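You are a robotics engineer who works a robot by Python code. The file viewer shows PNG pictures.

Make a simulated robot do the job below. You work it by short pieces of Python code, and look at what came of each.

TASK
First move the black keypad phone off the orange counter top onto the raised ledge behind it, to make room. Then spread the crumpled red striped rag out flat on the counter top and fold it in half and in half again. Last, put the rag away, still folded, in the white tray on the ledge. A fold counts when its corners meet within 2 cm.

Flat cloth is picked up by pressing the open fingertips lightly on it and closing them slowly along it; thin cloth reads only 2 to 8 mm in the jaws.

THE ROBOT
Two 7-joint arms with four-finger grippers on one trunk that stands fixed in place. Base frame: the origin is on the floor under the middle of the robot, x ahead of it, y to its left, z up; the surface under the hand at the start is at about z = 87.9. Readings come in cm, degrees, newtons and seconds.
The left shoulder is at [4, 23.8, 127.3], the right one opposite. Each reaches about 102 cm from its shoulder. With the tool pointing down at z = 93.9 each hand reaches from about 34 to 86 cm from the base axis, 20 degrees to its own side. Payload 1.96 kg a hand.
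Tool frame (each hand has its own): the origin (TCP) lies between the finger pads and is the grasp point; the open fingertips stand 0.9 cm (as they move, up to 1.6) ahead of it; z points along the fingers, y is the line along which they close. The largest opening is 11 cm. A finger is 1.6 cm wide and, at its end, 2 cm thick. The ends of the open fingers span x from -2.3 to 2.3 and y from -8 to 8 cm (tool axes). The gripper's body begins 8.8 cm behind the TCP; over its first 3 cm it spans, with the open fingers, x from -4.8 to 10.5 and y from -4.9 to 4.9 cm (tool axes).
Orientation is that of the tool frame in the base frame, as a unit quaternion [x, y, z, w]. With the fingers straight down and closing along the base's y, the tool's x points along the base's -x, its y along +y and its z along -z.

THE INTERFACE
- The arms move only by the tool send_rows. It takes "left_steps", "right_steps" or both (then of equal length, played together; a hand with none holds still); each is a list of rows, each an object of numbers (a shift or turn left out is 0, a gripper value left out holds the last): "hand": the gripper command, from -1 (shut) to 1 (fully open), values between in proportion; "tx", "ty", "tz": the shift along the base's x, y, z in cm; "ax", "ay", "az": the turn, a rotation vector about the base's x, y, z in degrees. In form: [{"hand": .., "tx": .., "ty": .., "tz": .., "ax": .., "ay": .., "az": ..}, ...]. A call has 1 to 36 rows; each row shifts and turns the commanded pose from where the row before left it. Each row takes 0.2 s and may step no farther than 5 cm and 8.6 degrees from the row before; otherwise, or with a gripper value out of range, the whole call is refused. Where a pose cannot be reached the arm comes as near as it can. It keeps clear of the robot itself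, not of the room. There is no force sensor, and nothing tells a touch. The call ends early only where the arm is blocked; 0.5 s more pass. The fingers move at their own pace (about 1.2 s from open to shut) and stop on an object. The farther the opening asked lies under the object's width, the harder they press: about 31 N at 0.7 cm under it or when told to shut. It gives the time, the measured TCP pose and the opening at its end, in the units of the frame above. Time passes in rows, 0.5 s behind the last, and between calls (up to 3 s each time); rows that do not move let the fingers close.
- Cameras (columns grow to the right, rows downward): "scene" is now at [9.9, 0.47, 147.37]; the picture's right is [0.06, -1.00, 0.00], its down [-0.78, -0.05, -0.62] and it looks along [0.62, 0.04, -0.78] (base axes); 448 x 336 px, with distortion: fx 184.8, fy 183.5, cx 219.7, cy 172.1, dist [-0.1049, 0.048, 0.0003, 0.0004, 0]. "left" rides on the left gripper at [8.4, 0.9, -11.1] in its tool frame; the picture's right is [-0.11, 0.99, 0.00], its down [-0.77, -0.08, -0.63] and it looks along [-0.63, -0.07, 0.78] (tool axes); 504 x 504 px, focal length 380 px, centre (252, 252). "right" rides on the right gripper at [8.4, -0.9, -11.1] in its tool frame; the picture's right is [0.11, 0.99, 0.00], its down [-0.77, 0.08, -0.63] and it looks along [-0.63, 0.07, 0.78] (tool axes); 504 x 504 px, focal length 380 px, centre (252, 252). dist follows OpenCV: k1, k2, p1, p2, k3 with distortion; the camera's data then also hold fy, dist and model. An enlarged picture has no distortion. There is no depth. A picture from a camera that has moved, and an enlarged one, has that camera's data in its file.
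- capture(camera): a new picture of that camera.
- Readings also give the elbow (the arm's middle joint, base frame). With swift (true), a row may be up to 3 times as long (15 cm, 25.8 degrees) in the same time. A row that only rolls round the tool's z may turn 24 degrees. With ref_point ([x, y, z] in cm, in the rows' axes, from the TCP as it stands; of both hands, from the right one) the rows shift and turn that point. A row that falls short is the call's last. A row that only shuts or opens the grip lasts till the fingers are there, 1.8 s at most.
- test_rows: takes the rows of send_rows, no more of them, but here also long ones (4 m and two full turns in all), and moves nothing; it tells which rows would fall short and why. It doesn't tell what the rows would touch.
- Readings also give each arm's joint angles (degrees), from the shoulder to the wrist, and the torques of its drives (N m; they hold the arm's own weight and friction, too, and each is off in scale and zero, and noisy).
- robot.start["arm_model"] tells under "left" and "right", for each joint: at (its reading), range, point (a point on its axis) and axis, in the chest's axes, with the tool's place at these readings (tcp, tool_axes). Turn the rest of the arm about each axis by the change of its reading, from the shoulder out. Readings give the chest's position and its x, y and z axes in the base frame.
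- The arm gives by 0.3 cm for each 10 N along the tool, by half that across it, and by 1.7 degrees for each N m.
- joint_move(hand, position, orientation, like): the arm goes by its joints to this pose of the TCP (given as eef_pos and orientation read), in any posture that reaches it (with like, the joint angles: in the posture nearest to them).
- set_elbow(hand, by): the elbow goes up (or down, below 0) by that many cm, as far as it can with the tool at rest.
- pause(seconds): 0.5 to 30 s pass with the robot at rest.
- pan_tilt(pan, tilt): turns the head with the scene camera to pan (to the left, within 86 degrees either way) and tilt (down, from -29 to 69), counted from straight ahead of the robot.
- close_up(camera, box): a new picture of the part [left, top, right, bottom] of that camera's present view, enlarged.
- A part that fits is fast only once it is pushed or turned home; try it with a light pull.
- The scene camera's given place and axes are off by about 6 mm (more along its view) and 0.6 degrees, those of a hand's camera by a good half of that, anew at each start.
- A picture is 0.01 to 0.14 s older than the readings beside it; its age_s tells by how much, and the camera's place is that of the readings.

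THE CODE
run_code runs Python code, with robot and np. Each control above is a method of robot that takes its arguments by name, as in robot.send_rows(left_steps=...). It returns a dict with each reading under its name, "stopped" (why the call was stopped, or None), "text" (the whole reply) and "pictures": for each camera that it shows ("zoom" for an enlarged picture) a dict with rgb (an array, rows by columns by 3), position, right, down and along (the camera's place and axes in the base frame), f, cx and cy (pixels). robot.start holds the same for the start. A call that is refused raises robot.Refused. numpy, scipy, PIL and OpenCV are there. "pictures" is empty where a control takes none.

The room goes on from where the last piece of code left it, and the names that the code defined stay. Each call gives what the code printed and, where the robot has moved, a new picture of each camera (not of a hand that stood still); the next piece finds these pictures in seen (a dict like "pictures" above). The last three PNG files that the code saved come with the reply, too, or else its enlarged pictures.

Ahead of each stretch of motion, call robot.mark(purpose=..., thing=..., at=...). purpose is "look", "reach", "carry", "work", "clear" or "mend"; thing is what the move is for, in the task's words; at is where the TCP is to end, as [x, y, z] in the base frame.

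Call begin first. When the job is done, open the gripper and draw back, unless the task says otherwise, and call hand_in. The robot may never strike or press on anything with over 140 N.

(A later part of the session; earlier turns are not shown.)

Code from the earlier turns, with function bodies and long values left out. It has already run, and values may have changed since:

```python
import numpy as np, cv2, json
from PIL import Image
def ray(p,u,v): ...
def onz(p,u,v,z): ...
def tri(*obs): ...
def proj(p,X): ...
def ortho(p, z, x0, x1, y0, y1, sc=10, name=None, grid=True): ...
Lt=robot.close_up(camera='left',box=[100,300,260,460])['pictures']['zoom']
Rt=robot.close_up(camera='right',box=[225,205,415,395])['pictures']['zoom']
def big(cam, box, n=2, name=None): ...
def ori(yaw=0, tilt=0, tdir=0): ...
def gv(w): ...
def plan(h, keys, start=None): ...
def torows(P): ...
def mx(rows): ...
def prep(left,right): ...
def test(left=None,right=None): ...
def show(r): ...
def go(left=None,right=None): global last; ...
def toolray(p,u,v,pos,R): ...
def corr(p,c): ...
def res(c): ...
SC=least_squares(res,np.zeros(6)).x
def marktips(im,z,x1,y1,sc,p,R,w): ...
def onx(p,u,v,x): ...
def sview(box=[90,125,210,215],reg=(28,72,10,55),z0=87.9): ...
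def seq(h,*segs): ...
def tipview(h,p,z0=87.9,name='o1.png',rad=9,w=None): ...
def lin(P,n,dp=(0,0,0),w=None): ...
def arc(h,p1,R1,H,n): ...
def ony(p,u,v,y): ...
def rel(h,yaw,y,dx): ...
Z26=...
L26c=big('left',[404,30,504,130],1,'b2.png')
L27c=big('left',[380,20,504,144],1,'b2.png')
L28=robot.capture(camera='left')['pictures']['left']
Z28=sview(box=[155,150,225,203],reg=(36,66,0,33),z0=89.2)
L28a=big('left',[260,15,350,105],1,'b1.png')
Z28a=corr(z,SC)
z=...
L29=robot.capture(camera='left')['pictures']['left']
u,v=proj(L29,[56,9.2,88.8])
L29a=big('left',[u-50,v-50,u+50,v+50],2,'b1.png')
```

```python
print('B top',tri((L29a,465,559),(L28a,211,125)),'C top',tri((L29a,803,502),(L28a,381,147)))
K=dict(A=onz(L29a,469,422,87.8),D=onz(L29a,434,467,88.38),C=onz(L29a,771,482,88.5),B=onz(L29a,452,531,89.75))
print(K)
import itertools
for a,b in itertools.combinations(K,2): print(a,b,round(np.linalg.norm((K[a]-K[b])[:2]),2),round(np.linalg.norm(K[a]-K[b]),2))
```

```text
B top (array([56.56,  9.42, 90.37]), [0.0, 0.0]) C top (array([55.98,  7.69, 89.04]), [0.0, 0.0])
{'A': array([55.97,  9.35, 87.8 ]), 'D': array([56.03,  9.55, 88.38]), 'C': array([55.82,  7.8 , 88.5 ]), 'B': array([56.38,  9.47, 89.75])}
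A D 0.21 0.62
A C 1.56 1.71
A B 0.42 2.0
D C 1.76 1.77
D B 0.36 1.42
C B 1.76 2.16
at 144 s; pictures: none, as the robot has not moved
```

```python
a=ortho(Lt,103.12,68,98,-8,22,30);b=ortho(Rt,103.12,68,98,-8,22,30)
Image.fromarray(a).save('o1.png');Image.fromarray(b).save('o2.png')
def edge(p,pts): return np.array([onz(p,u,v,103.12)[:2] for u,v in pts])
E={'near-long':edge(Rt,[(50,279),(190,209),(335,135)]),'far-long':edge(Rt,[(180,402),(300,353),(420,301)]),'right-short':edge(Rt,[(35,310),(130,399)]),'left-short':edge(Lt,[(200,192),(360,272)]),'far-longL':edge(Lt,[(200,403),(360,301)]),'left-shortR':edge(Rt,[(385,152),(435,226)])}
for k,v in E.items():
    d=v[-1]-v[0];print(k,v.tolist(),np.degrees(np.arctan2(d[1],d[0]))%180)
```

```text
near-long [[83.45868938061521, -2.8029291364999467], [77.71274111284191, 3.553331655748959], [72.35901579317095, 9.354315099229135]] 132.3963609167197
far-long [[93.23021892574906, 5.794374590540791], [88.038654241461, 11.687234615043398], [83.08909769327538, 16.962840697410368]] 132.2398815489716
right-short [[85.97827962392546, -3.375357796335152], [93.2517961499345, 2.827635593694776]] 40.458176423390725
left-short [[72.45154049472923, 11.38625610616592], [79.93136492451802, 17.769893874735416]] 40.47901774787359
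far-longL [[92.51260159875311, 6.281424305873781], [82.62472229554899, 17.318504596687024]] 131.85646773494176
left-shortR [[73.11860862747423, 11.959065533968548], [77.57359781211456, 15.89694682305598]] 41.474305841328615
at 144 s; pictures: o1.png, o2.png
```

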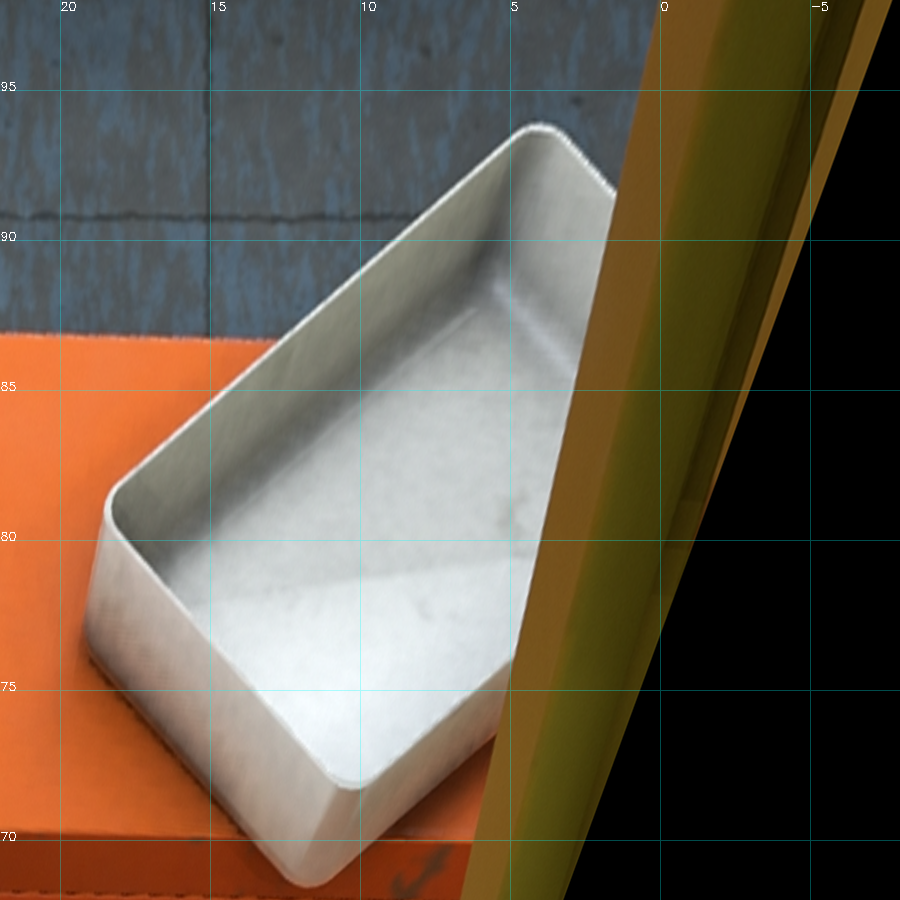

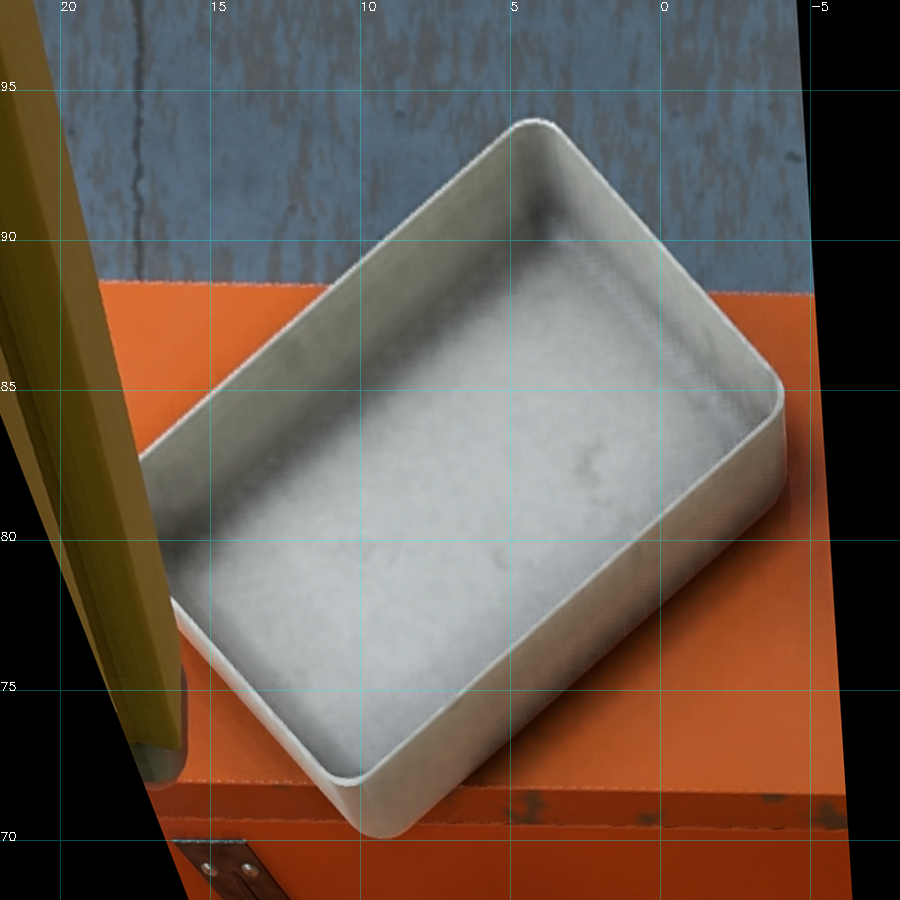

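```python
robot.mark(purpose='reach',thing='red striped rag',at=[50.3,18.7,90.3])
r=go(left=[(4,[53.3,14.7,95.5],None,6.0),(8,[50.3,18.6,93.6],None,5.3)])
print(r['left_joint torques'])
L30=robot.capture(camera='left')['pictures']['left']
tipview('left',L30,z0=89.6,name='o2.png')
```

```text
left [50.37, 18.64, 93.65] err [0.07 0.04 0.05] [-0.11 -0.34  0.11] open 5.48 q [74.7, 41.9, -87.2, 116.6, -137.9, 107.0, 40.7] elbow [37.72, 51.02, 118.33]
right [48.0, -21.99, 116.07] err [0.   0.01 0.07] [ 0.11  0.11 -0.11] open 8.01 q [111.4, 46.7, -98.9, 120.5, -108.3, 107.5, -141.7] elbow [34.95, -54.03, 139.07]
stopped None t 145.7
[28.42, 2.53, 10.82, 2.6, -0.13, 0.24, -0.05]
at 146 s; pictures: scene, left, o2.png
```

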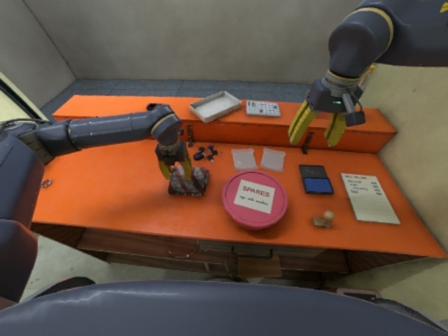

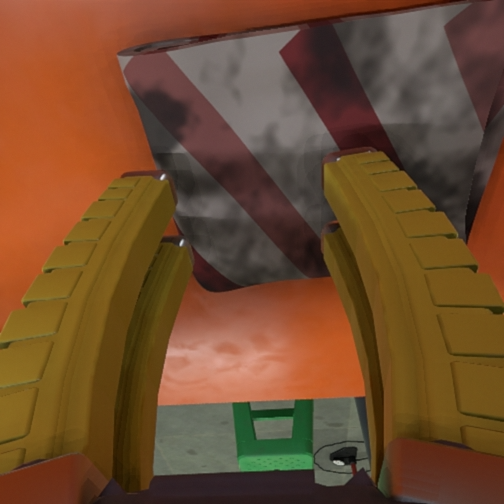

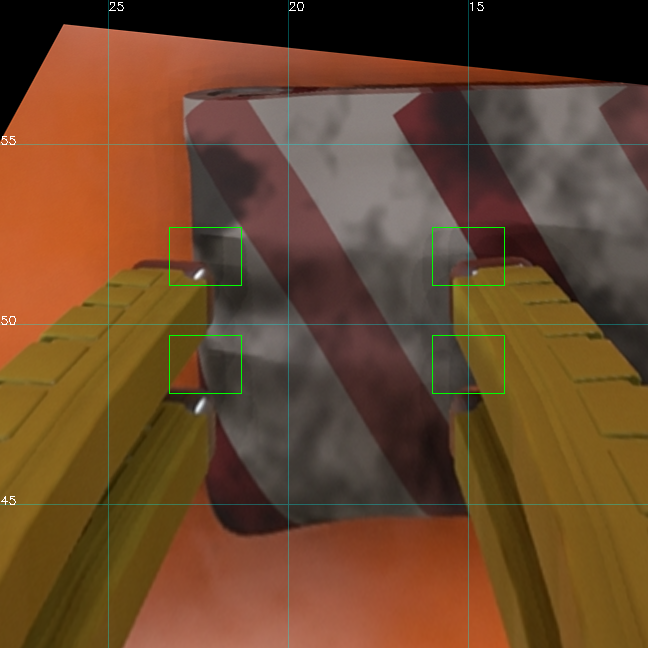

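```python
Pl=plan('left',[(4,[50.3,18.3,90.1],None,None)])
lin(Pl,8,(0,-1.7,0.0),0);lin(Pl,1)
r=go(left=Pl)
print(r['left_joint torques'])
L31=big('left',[100,0,460,360],2,'b2.png')
Z31=sview(box=[155,150,225,203],reg=(36,66,0,33),z0=89.2)
```

```text
left [50.42, 16.78, 90.38] err [0.12 0.18 0.28] [-0.11 -0.34  0.11] open 1.06 q [71.7, 39.1, -88.2, 114.4, -140.4, 105.0, 42.6] elbow [38.48, 49.39, 115.95]
right [47.98, -21.99, 116.08] err [-0.02  0.01  0.08] [-0.    0.11 -0.11] open 8.01 q [111.4, 46.7, -98.9, 120.5, -108.3, 107.5, -141.7] elbow [34.95, -54.03, 139.07]
stopped None t 149.1
[24.5, 2.16, 8.02, 3.07, 0.4, 0.19, -0.05]
at 149 s; pictures: scene, left, b2.png, b1.png, o1.png
```

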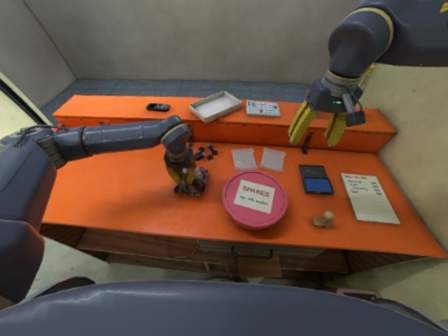

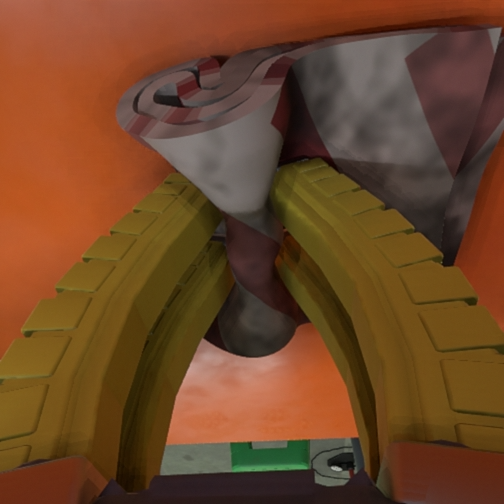

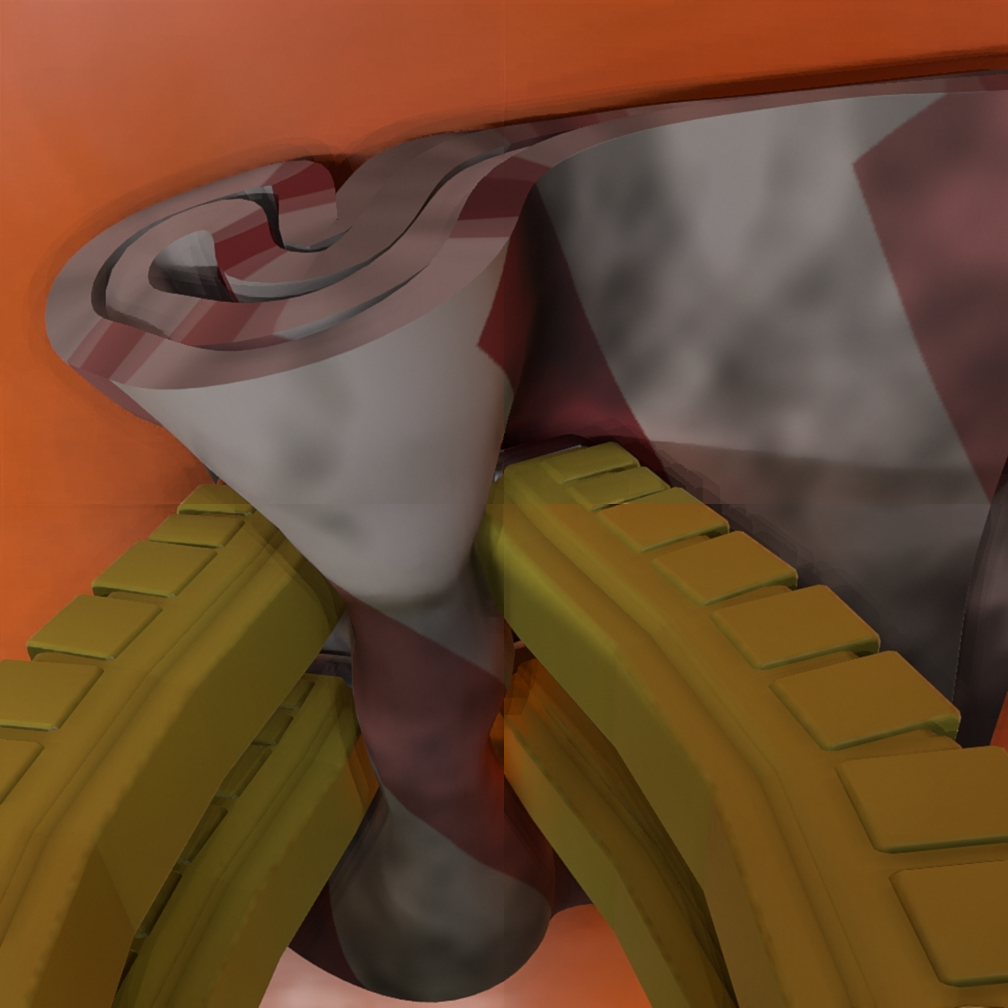

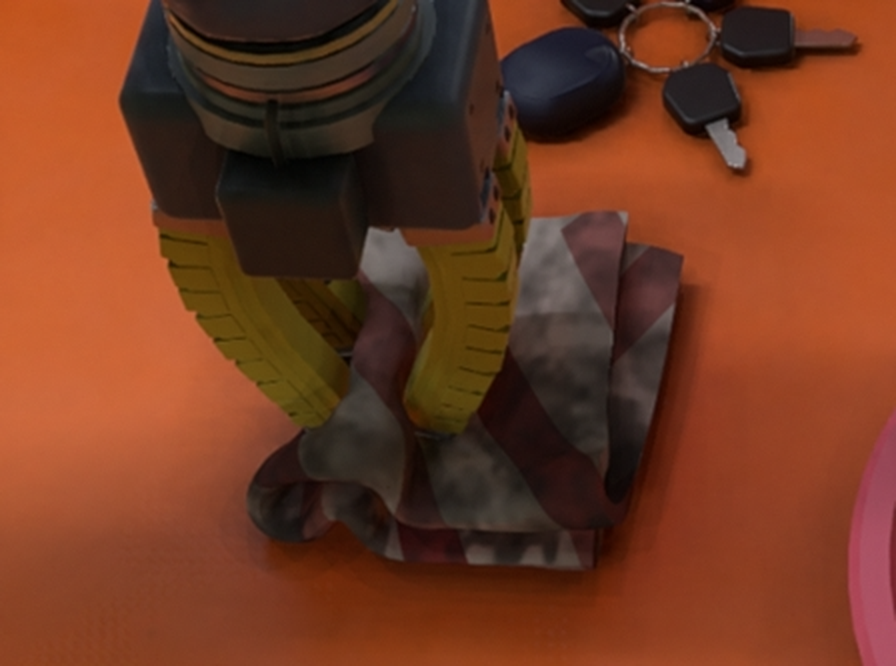

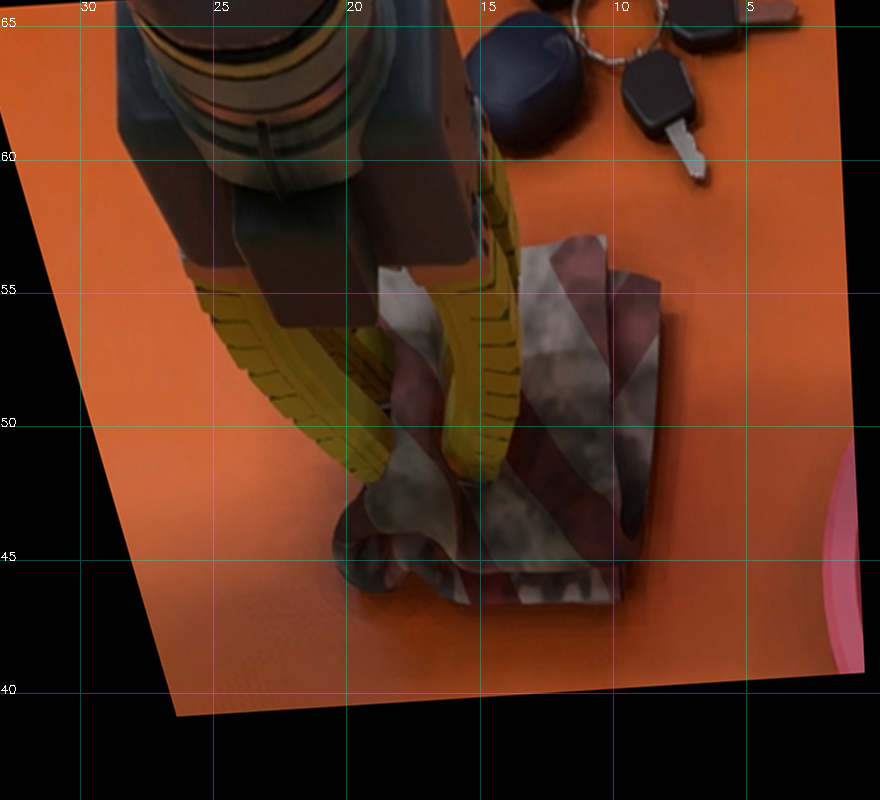

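```python
es=np.array([np.cos(np.radians(41.7)),np.sin(np.radians(41.7)),0]);el=np.array([es[1],-es[0],0])
def TP(s_,l_,z): return s_*es+l_*el+[0,0,z]
def to(y,f): return ori(y,f,y-90)
robot.mark(purpose='carry',thing='red striped rag',at=[float(v) for v in TP(66.85,47.4,103.6)])
kl=[(4,[50.4,15.3,95.5],to(180,4),0),(8,[51.5,13.5,104],to(170,14),0),(14,[58,12.5,113.5],to(130,23),0),(20,[68,13.3,117],to(86,28),0),(25,[74.5,14.5,117],to(50,30),0),(28,TP(66.85,39.7,116),to(41.7,30),0)]
t=test(left=kl)
P=plan('left',kl)
P2=plan('left',[(4,TP(66.85,40.5,112),to(41.7,28),0),(9,TP(66.85,44.5,107),to(41.7,18),0),(14,TP(66.85,47.8,103.7),to(41.7,10),0),(17,TP(66.85,49.8,103.7),to(41.7,10),5)],start=P[-1])
test(left=P[::2]+P2[1:]);
```

```text
{'left_steps': (28, (np.float64(2.37), np.float64(8.29)))}
every row is in reach
{'left_steps': (31, (np.float64(4.48), np.float64(16.06)))}
every row is in reach
at 149 s; pictures: scene
```

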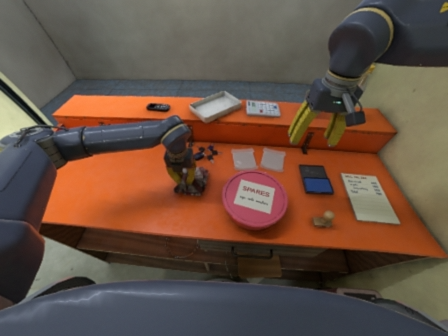

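```python
r=go(left=kl)
L32=robot.capture(camera='left')['pictures']['left']
z=robot.close_up(camera='scene',box=[165,55,255,140])['pictures']['zoom'];Z32=corr(z,SC)
Image.fromarray(z['rgb']).resize((z['rgb'].shape[1]*2,z['rgb'].shape[0]*2),Image.LANCZOS).save('b1.png')
L32b=big('left',[0,0,360,360],2,'b2.png')
```

```text
left [76.41, 14.91, 116.06] err [0.09 0.08 0.06] [-0.23  0.2   0.08] open 0.88 q [99.4, 33.4, -93.6, 78.5, -101.4, 74.4, -114.2] elbow [42.07, 45.6, 133.61]
right [48.02, -22.01, 116.06] err [ 0.02 -0.01  0.06] [-0.    0.11 -0.11] open 8.01 q [111.4, 46.7, -98.9, 120.5, -108.3, 107.5, -141.7] elbow [34.95, -54.03, 139.07]
stopped None t 155.1
at 155 s; pictures: scene, left, b1.png, b2.png
```

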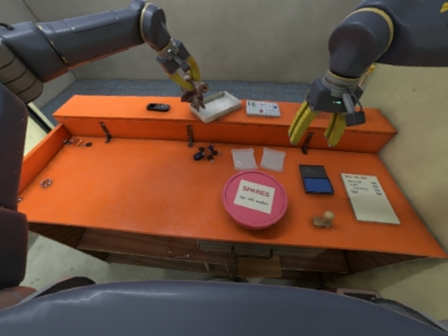

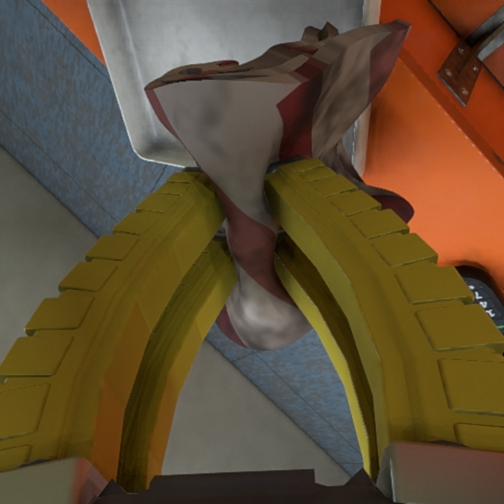

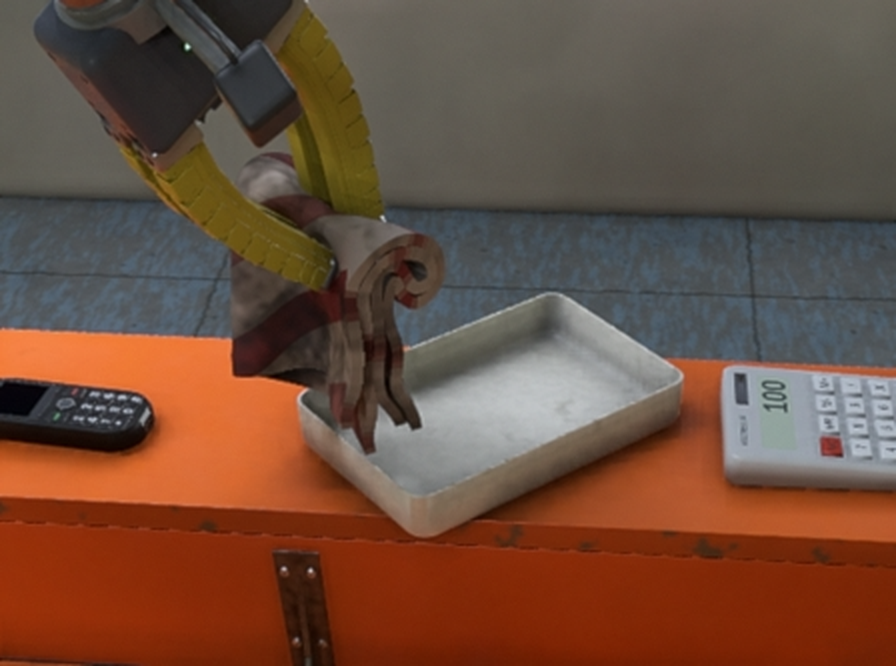

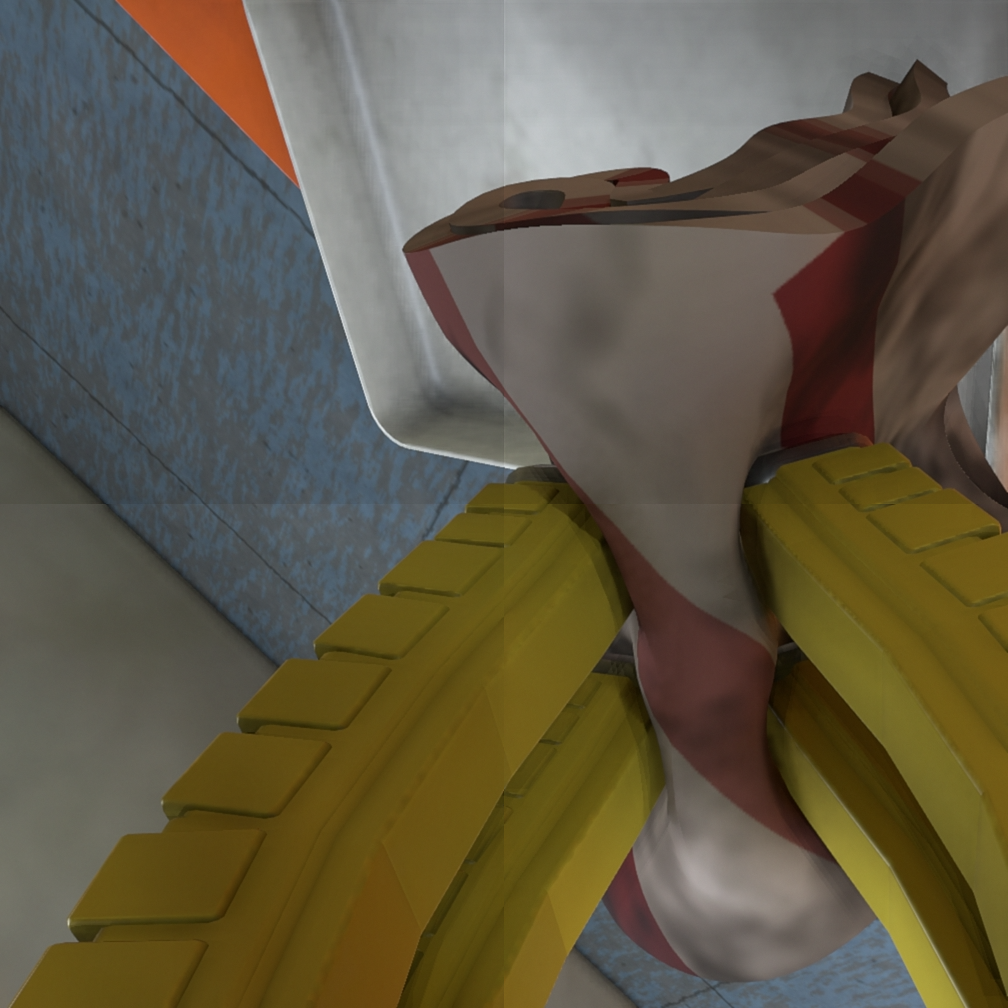

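```python
def sl(p): 
    p=np.array(p);return np.array([p@es,p@el,p[2]]).round(2)
z=robot.close_up(camera='scene',box=[184,78,214,108])['pictures']['zoom'];Z32a=corr(z,SC)
Image.fromarray(z['rgb']).resize((z['rgb'].shape[1]*2,z['rgb'].shape[0]*2),Image.LANCZOS).save('b1.png')
L32c=big('left',[280,0,440,160],2,'b2.png')
for n,a,b in[('A',(L32,308,27),(Z32,208.5,215)),('D',(L32,328,22),(Z32,200,212)),('B',(L32,409,27),(Z32,173,213)),('tube',(L32,412,218),(Z32,118,187))]:
    p,e=tri(a,b);print(n,sl(p),e)
print('rim far end',[sl(onz(L32,u,v,103.12)) for u,v in[(88,0),(130,140),(170,165)]],'near end',[sl(onz(L32,u,v,103.12)) for u,v in[(379,5),(365,160)]])
```

```text
A [ 61.81  41.31 106.12] [0.32, 0.32]
D [ 61.46  39.99 107.14] [0.26, 0.26]
B [ 61.45  36.55 108.28] [0.08, 0.08]
tube [ 70.31  35.23 107.46] [0.13, 0.13]
rim far end [array([ 60.31,  59.84, 103.12]), array([ 70.76,  60.04, 103.12]), array([ 72.53,  55.95, 103.12])] near end [array([ 61.36,  39.18, 103.12]), array([ 69.55,  39.16, 103.12])]
at 155 s; pictures: b1.png, b2.png
```

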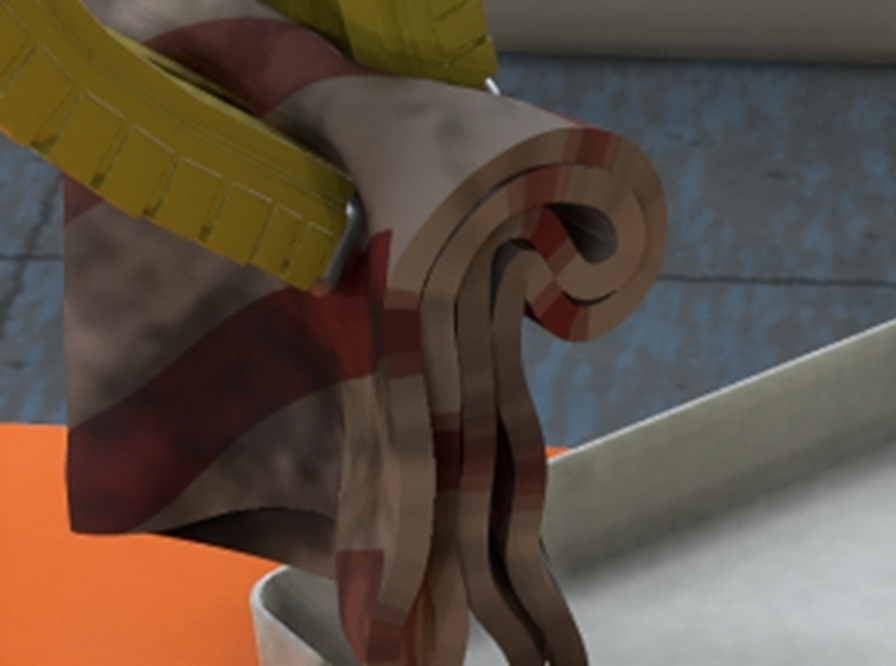

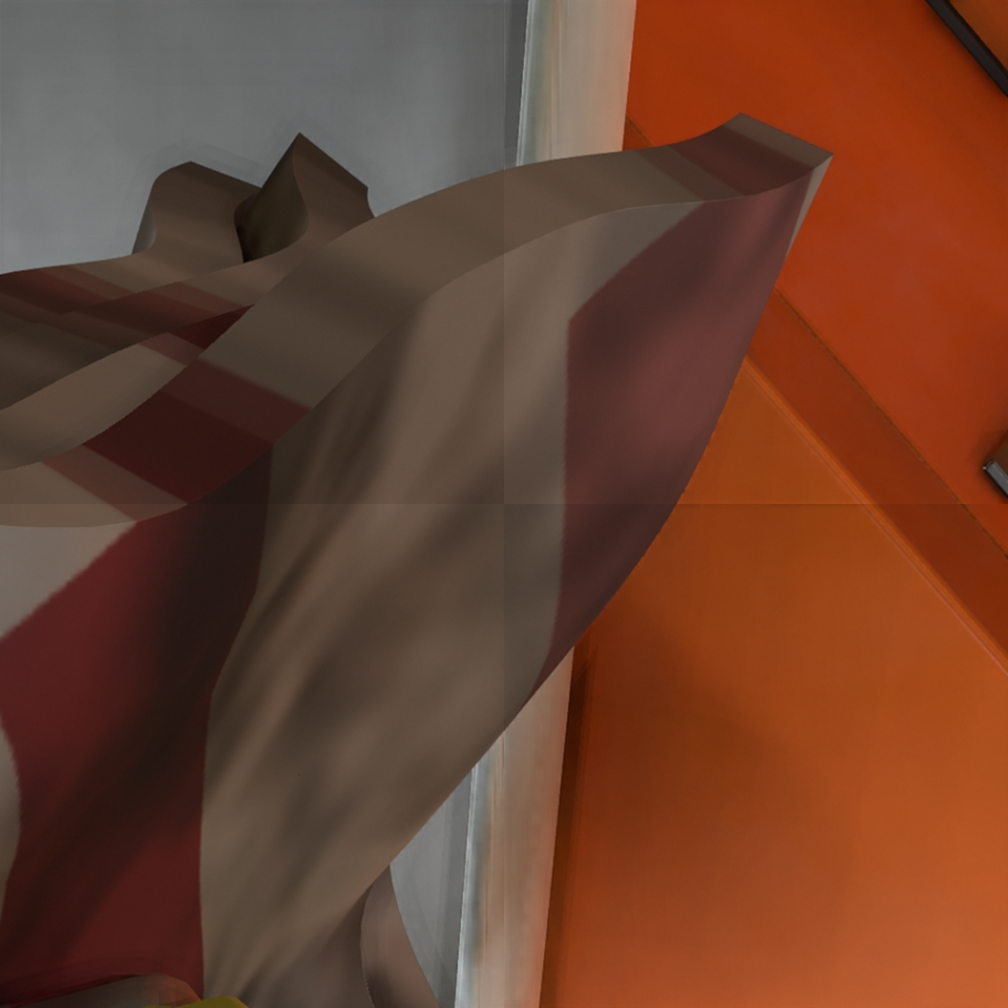

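```python
print('far end',[sl(onz(L32b,u,v,103.12)) for u,v in[(245,3),(368,402)]],'far long',[sl(onz(L32b,u,v,103.12)) for u,v in[(420,450),(512,467)]])
print('near end',[sl(onz(L32c,u,v,103.12)) for u,v in[(529,3),(519,160),(472,770)]])
print('scene corners',[sl(onz(Z32,u,v,103.12)) for u,v in[(277,146),(341,187),(208,248),(149,198)]])
print('scene long walls',[sl(onz(Z32,u,v,103.12)) for u,v in[(240,160),(280,220)]])
print('far corner',sl(tri((L32b,388,436),(Z32,277,146.5))[0]))
```

```text
far end [array([ 60.4 ,  59.93, 103.12]), array([ 71.12,  60.01, 103.12])] far long [array([ 72.51,  58.28, 103.12]), array([ 72.5 ,  54.51, 103.12])]
near end [array([ 61.15,  39.94, 103.12]), array([ 62.23,  39.93, 103.12]), array([ 67.25,  39.97, 103.12])]
scene corners [array([ 72.94,  59.35, 103.12]), array([ 60.67,  59.35, 103.12]), array([ 60.61,  39.81, 103.12]), array([ 72.93,  39.97, 103.12])]
scene long walls [array([ 73.13,  53.54, 103.12]), array([ 59.87,  49.29, 103.12])]
far corner [ 71.6   58.33 104.03]
at 155 s; pictures: none, as the robot has not moved
```

```python
kl=[(5,TP(66.45,41.4,112.3),to(41.7,18),0),(8,TP(66.45,43.4,110.0),to(41.7,12),0),(12,TP(66.45,47.0,106.8),to(41.7,10),0),(16,TP(66.45,49.4,104.8),to(41.7,10),0)]
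t=test(left=kl)
if 'every row' in t['text']:
    r=go(left=kl)
    L33=robot.capture(camera='left')['pictures']['left']
    z=robot.close_up(camera='scene',box=[180,78,250,130])['pictures']['zoom'];Z33=corr(z,SC)
    Image.fromarray(z['rgb']).resize((z['rgb'].shape[1]*2,z['rgb'].shape[0]*2),Image.LANCZOS).save('b1.png')
    L33b=big('left',[244,0,504,260],2,'b2.png')
```

```text
{'left_steps': (16, (np.float64(1.29), np.float64(3.15)))}
every row is in reach
left [82.43, 7.31, 104.89] err [-0.05 -0.01  0.09] [-0.32  0.01  0.07] open 0.88 q [93.9, 4.8, -104.5, 35.1, -99.2, 90.0, -136.2] elbow [48.42, 24.41, 129.36]
right [48.01, -22.02, 116.06] err [ 0.01 -0.02  0.06] [-0.    0.11 -0.11] open 8.01 q [111.4, 46.7, -98.9, 120.5, -108.3, 107.6, -141.7] elbow [34.95, -54.03, 139.07]
stopped None t 158.8
at 159 s; pictures: scene, left, b1.png, b2.png
```

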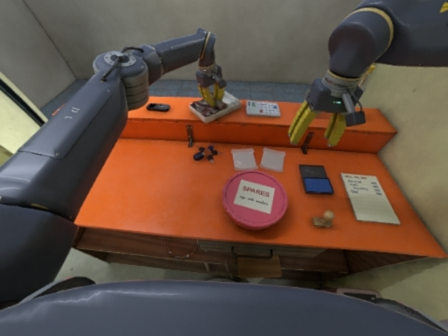

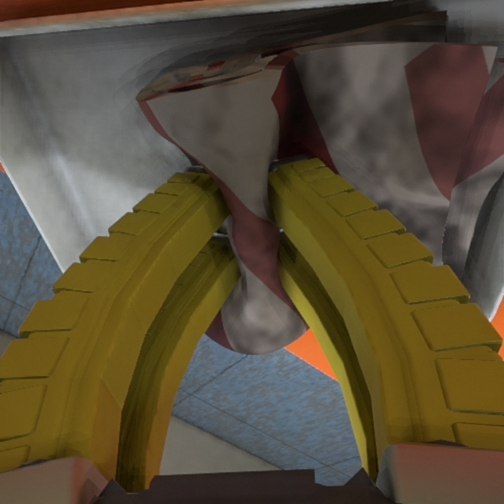

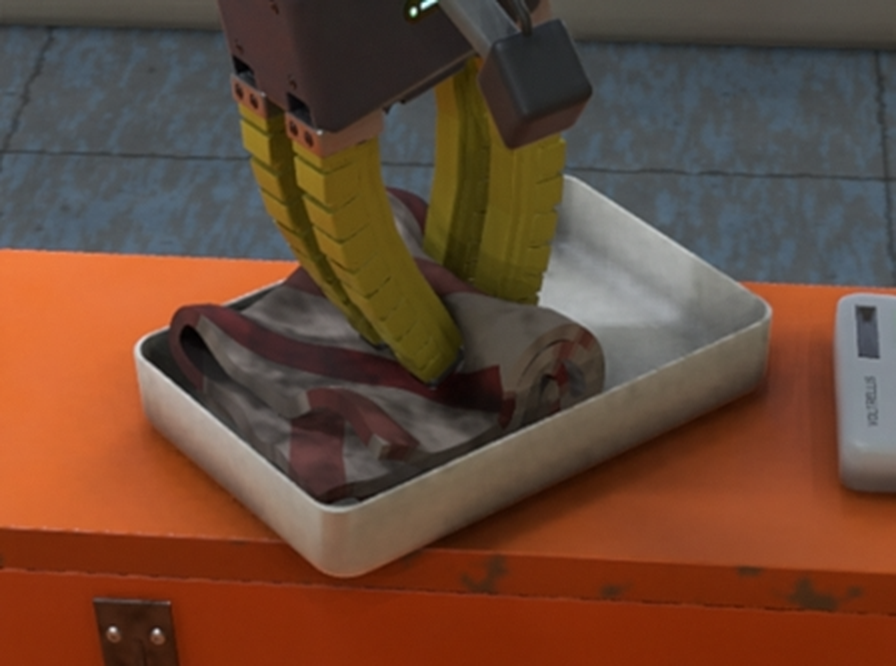

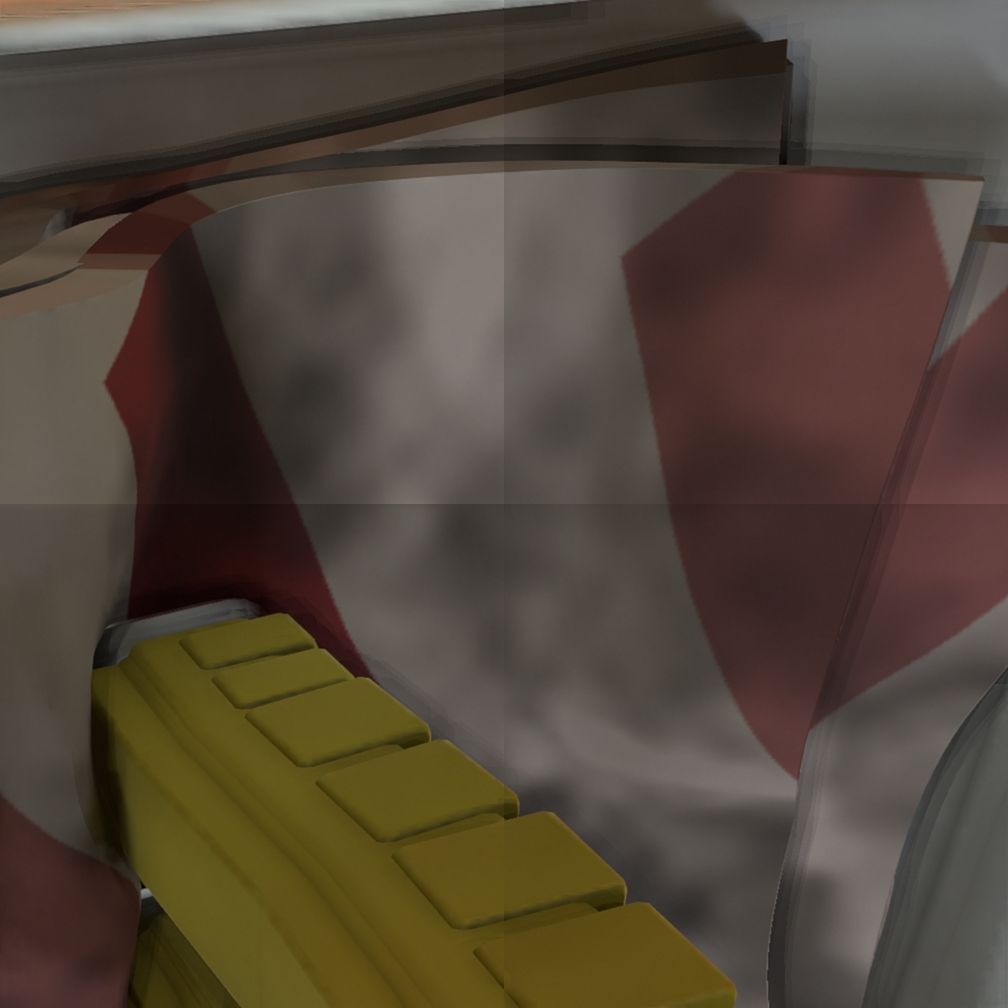

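```python
z=robot.close_up(camera='scene',box=[192,108,220,126])['pictures']['zoom'];Z33a=corr(z,SC)
Image.fromarray(z['rgb']).resize((z['rgb'].shape[1]*2,z['rgb'].shape[0]*2),Image.LANCZOS).save('b1.png')
print('A',sl(onz(L33b,792,66,101.0)),'D',sl(onz(L33b,784,72,101.6)))
print('B',[sl(onz(L33b,983,180,z)) for z in(102.5,103,103.5)],sl(tri((L33b,983,180),(Z33,188,221))[0]))
print('C hem',[sl(onz(L33b,1005,240,z)) for z in(102,102.5)],'C scene',[sl(onz(Z33,163,248,z)) for z in(101.5,102,102.5)])
print('near long rim',[sl(onz(L33,u,v,103.1)) for u,v in[(5,37),(280,3)]],'far end rim',[sl(onz(L33,u,v,103.1)) for u,v in[(3,168),(60,265)]],'near end rim',[sl(onz(L33,u,v,103.1)) for u,v in[(503,178),(468,245)]])
```

```text
A [ 60.55  43.2  101.  ] D [ 60.48  43.39 101.6 ]
B [array([ 61.14,  42.08, 102.5 ]), array([ 61.03,  42.25, 103.  ]), array([ 60.91,  42.42, 103.5 ])] [ 61.01  42.41 104.2 ]
C hem [array([ 61.69,  41.64, 102.  ]), array([ 61.56,  41.82, 102.5 ])] C scene [array([ 63.27,  41.36, 101.5 ]), array([ 62.66,  40.97, 102.  ]), array([ 62.05,  40.59, 102.5 ])]
near long rim [array([ 59.66,  57.26, 103.1 ]), array([ 59.5 ,  48.15, 103.1 ])] far end rim [array([ 64.35,  60.2 , 103.1 ]), array([ 69.78,  60.07, 103.1 ])] near end rim [array([ 65.01,  41.06, 103.1 ]), array([ 67.84,  41.47, 103.1 ])]
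at 159 s; pictures: b1.png
```

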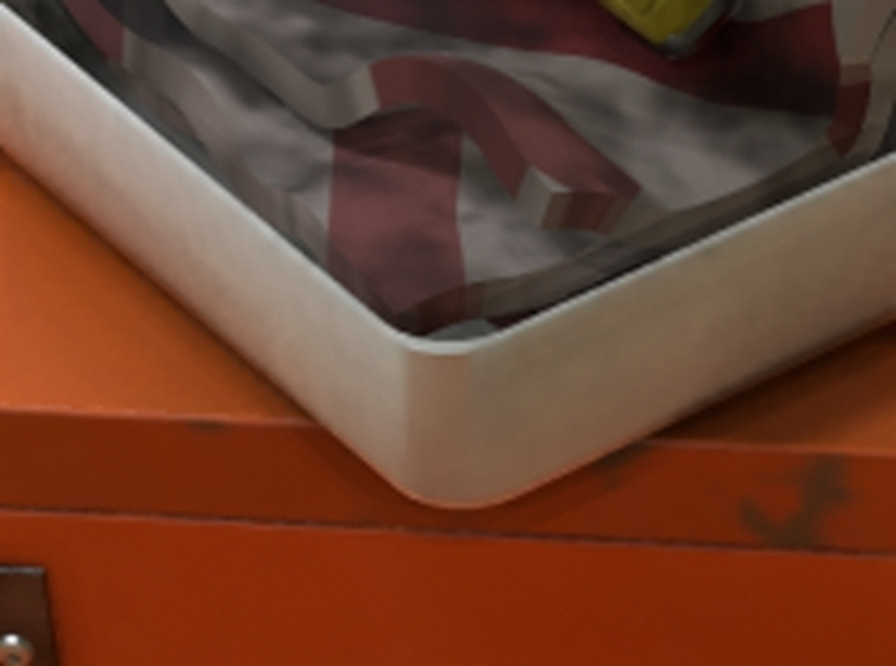

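```python
kl=[(5,TP(66.1,50.3,103.6),to(41.7,9),0)]
t=test(left=kl)
if 'every row' in t['text']:
    r=go(left=kl);print(r['left_joint torques'])
    L34=robot.capture(camera='left')['pictures']['left']
    z=robot.close_up(camera='scene',box=[185,90,235,127])['pictures']['zoom'];Z34=corr(z,SC)
    Image.fromarray(z['rgb']).resize((z['rgb'].shape[1]*2,z['rgb'].shape[0]*2),Image.LANCZOS).save('b1.png')
    L34b=big('left',[244,0,504,260],2,'b2.png')
```

```text
{'left_steps': (5, (np.float64(0.46), np.float64(0.3)))}
every row is in reach
left [82.76, 6.64, 104.01] err [-0.05  0.22  0.41] [0.13 0.06 0.26] open 0.88 q [92.7, 1.1, -105.4, 28.4, -99.1, 91.9, -139.6] elbow [48.13, 21.66, 128.5]
right [47.98, -22.01, 116.08] err [-0.02 -0.01  0.08] [-0.    0.11 -0.11] open 8.01 q [111.4, 46.7, -98.9, 120.5, -108.3, 107.5, -141.7] elbow [34.95, -54.03, 139.07]
stopped None t 160.3
[37.09, 0.61, 4.2, 0.02, 0.31, 0.31, -0.15]
at 161 s; pictures: scene, left, b1.png, b2.png
```

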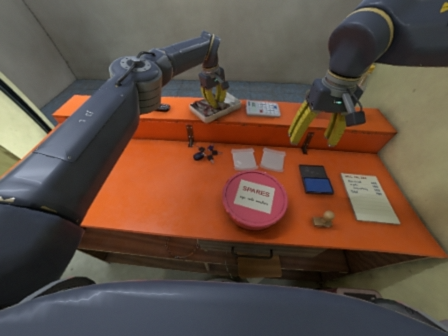

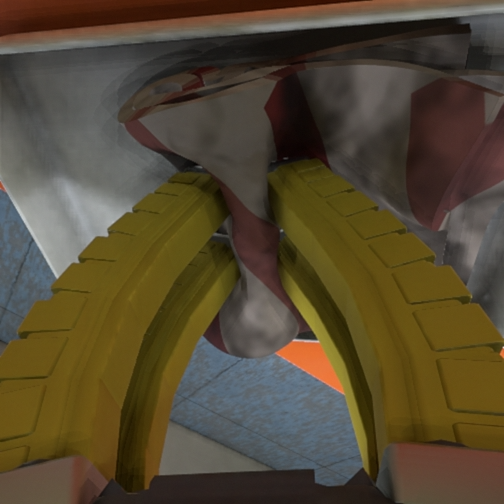

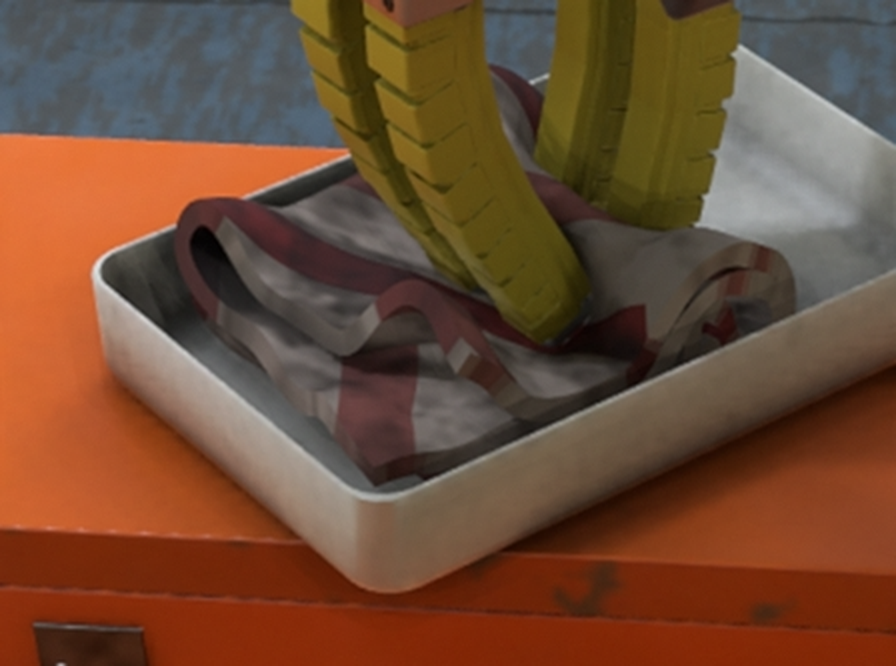

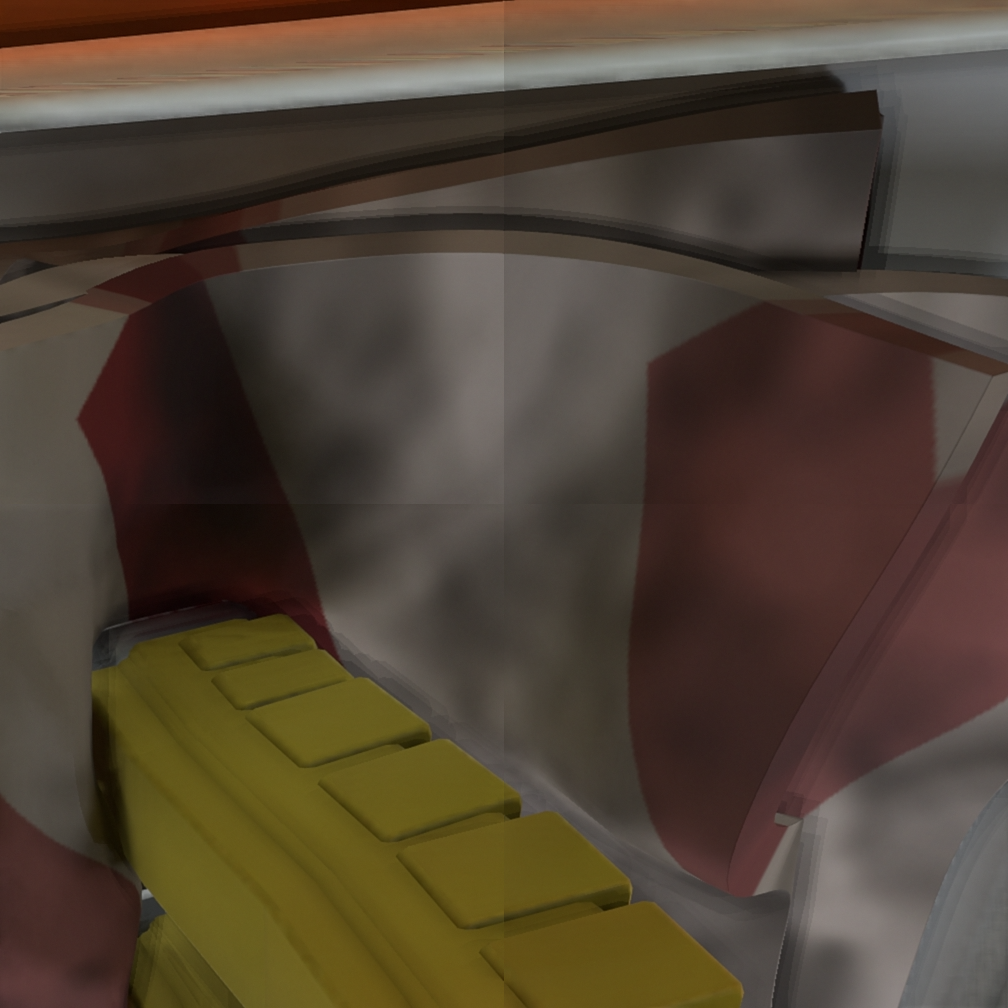

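```python
robot.mark(purpose='clear',thing='red striped rag',at=[float(v) for v in TP(66,47,110.5)])
kl=[(3,TP(66.1,51.0,104.6),to(41.7,10),4.0),(6,TP(66.1,51.3,106.5),to(41.7,10),7.0),(12,TP(66.0,47.0,110.5),to(41.7,4),8.0)]
t=test(left=kl)
if 'every row' in t['text']:
    r=go(left=kl)
    L35=robot.capture(camera='left')['pictures']['left']
    z=robot.close_up(camera='scene',box=[185,88,245,128])['pictures']['zoom'];Z35=corr(z,SC)
    Image.fromarray(z['rgb']).resize((z['rgb'].shape[1]*2,z['rgb'].shape[0]*2),Image.LANCZOS).save('b1.png')
    L35b=big('left',[264,0,464,200],2,'b2.png')
```

```text
{'left_steps': (12, (np.float64(1.35), np.float64(1.44)))}
every row is in reach
left [80.53, 8.98, 110.52] err [-0.01  0.17  0.02] [-0.32  0.06  0.28] open 8.01 q [99.5, 4.5, -108.5, 35.4, -99.8, 100.8, -140.4] elbow [47.96, 24.24, 133.76]
right [48.0, -22.01, 116.06] err [ 0.   -0.01  0.06] [-0.    0.11 -0.11] open 8.01 q [111.4, 46.7, -98.9, 120.5, -108.3, 107.5, -141.7] elbow [34.95, -54.03, 139.07]
stopped None t 163.4
at 163 s; pictures: scene, left, b1.png, b2.png
```

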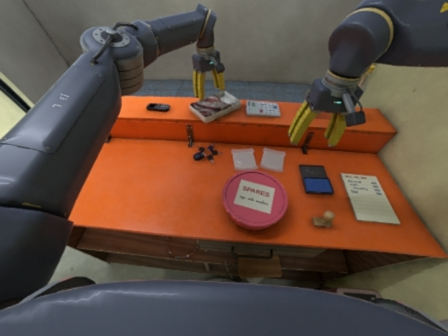

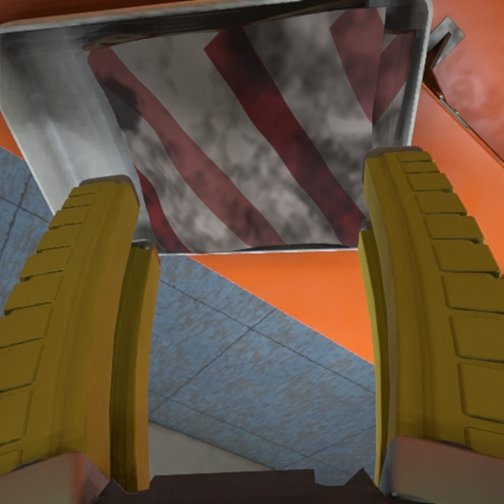

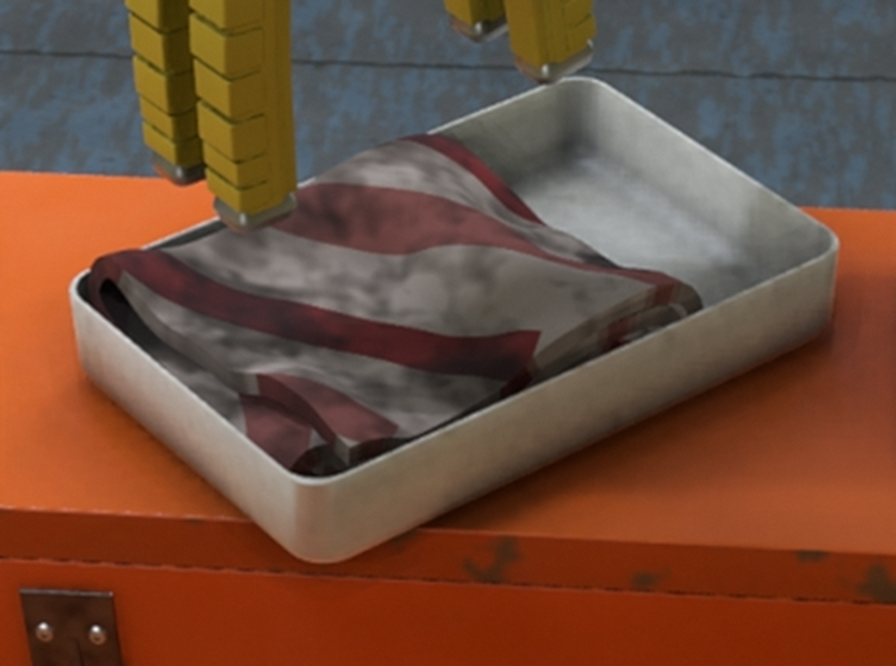

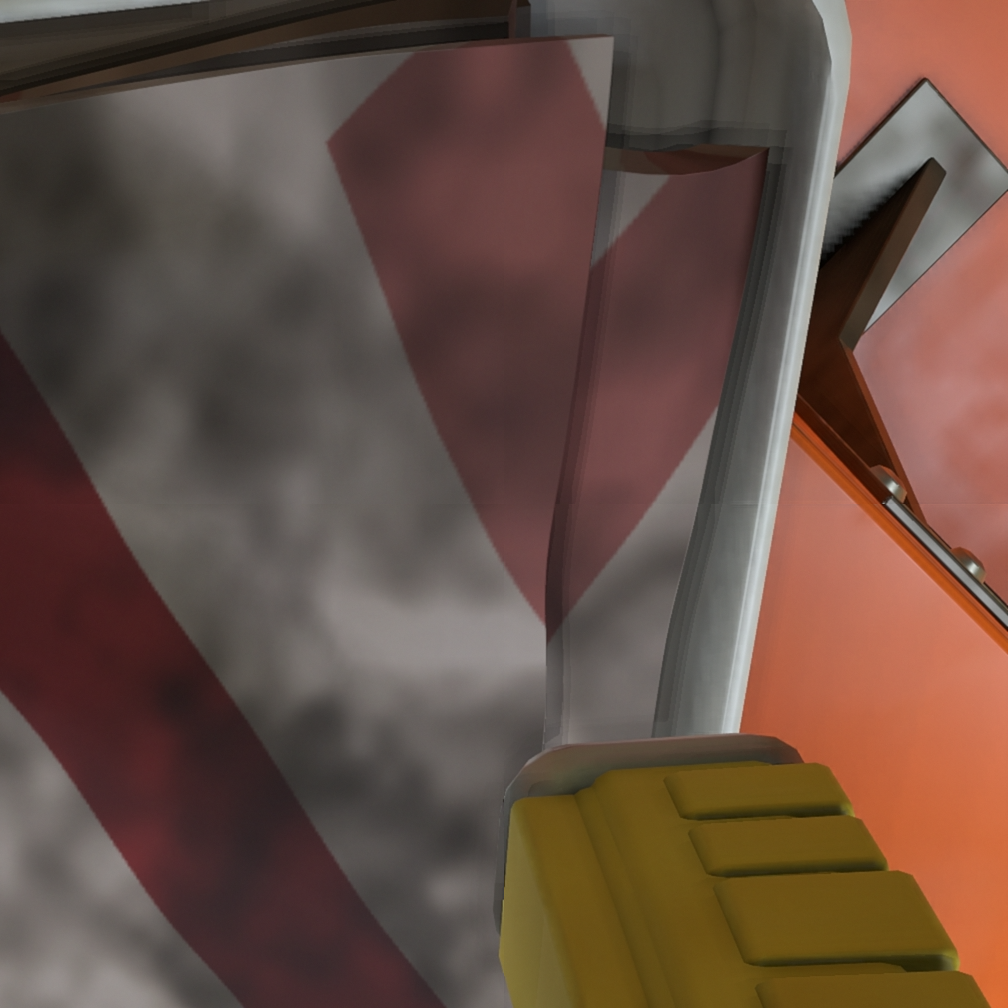

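```python
print('B',[sl(onz(L35b,613,38,z)) for z in(102.5,103,103.5)],sl(tri((L35b,613,38),(Z35,172,222))[0]))
print('C',[sl(onz(L35b,769,150,z)) for z in(101.5,102,102.5)])
print('D',sl(onz(L35b,510,8,101.6)),'A',sl(onz(L35b,529,5,101.0)))
print('end wall rim inner',[sl(onz(L35b,u,v,103.1)) for u,v in[(815,180),(730,700)]])
print('crease',sl(onz(L35,88,57,101.8)),sl(onz(L35,133,170,102)),'tube side',sl(onz(L35,250,247,103)),'far rim',sl(onz(L35,250,253,103.1)),'near rim',sl(onz(L35,100,15,103.1)))
ortho(L35,102.6,68,96,-6,22,30,'o1.png');
```

```text
B [array([ 60.28,  41.3 , 102.5 ]), array([ 60.21,  41.4 , 103.  ]), array([ 60.14,  41.51, 103.5 ])] [ 60.33  41.31 103.71]
C [array([ 61.39,  39.65, 101.5 ]), array([ 61.3 ,  39.79, 102.  ]), array([ 61.21,  39.93, 102.5 ])]
D [ 60.1  42.  101.6] A [ 60.16  41.74 101.  ]
end wall rim inner [array([ 61.35,  39.7 , 103.1 ]), array([ 65.78,  39.71, 103.1 ])]
crease [ 61.08  54.99 101.8 ] [ 67.03  54.5  102.  ] tube side [ 72.19  48.18 103.  ] far rim [ 72.59  48.22 103.1 ] near rim [ 59.34  53.19 103.1 ]
at 163 s; pictures: o1.png
```

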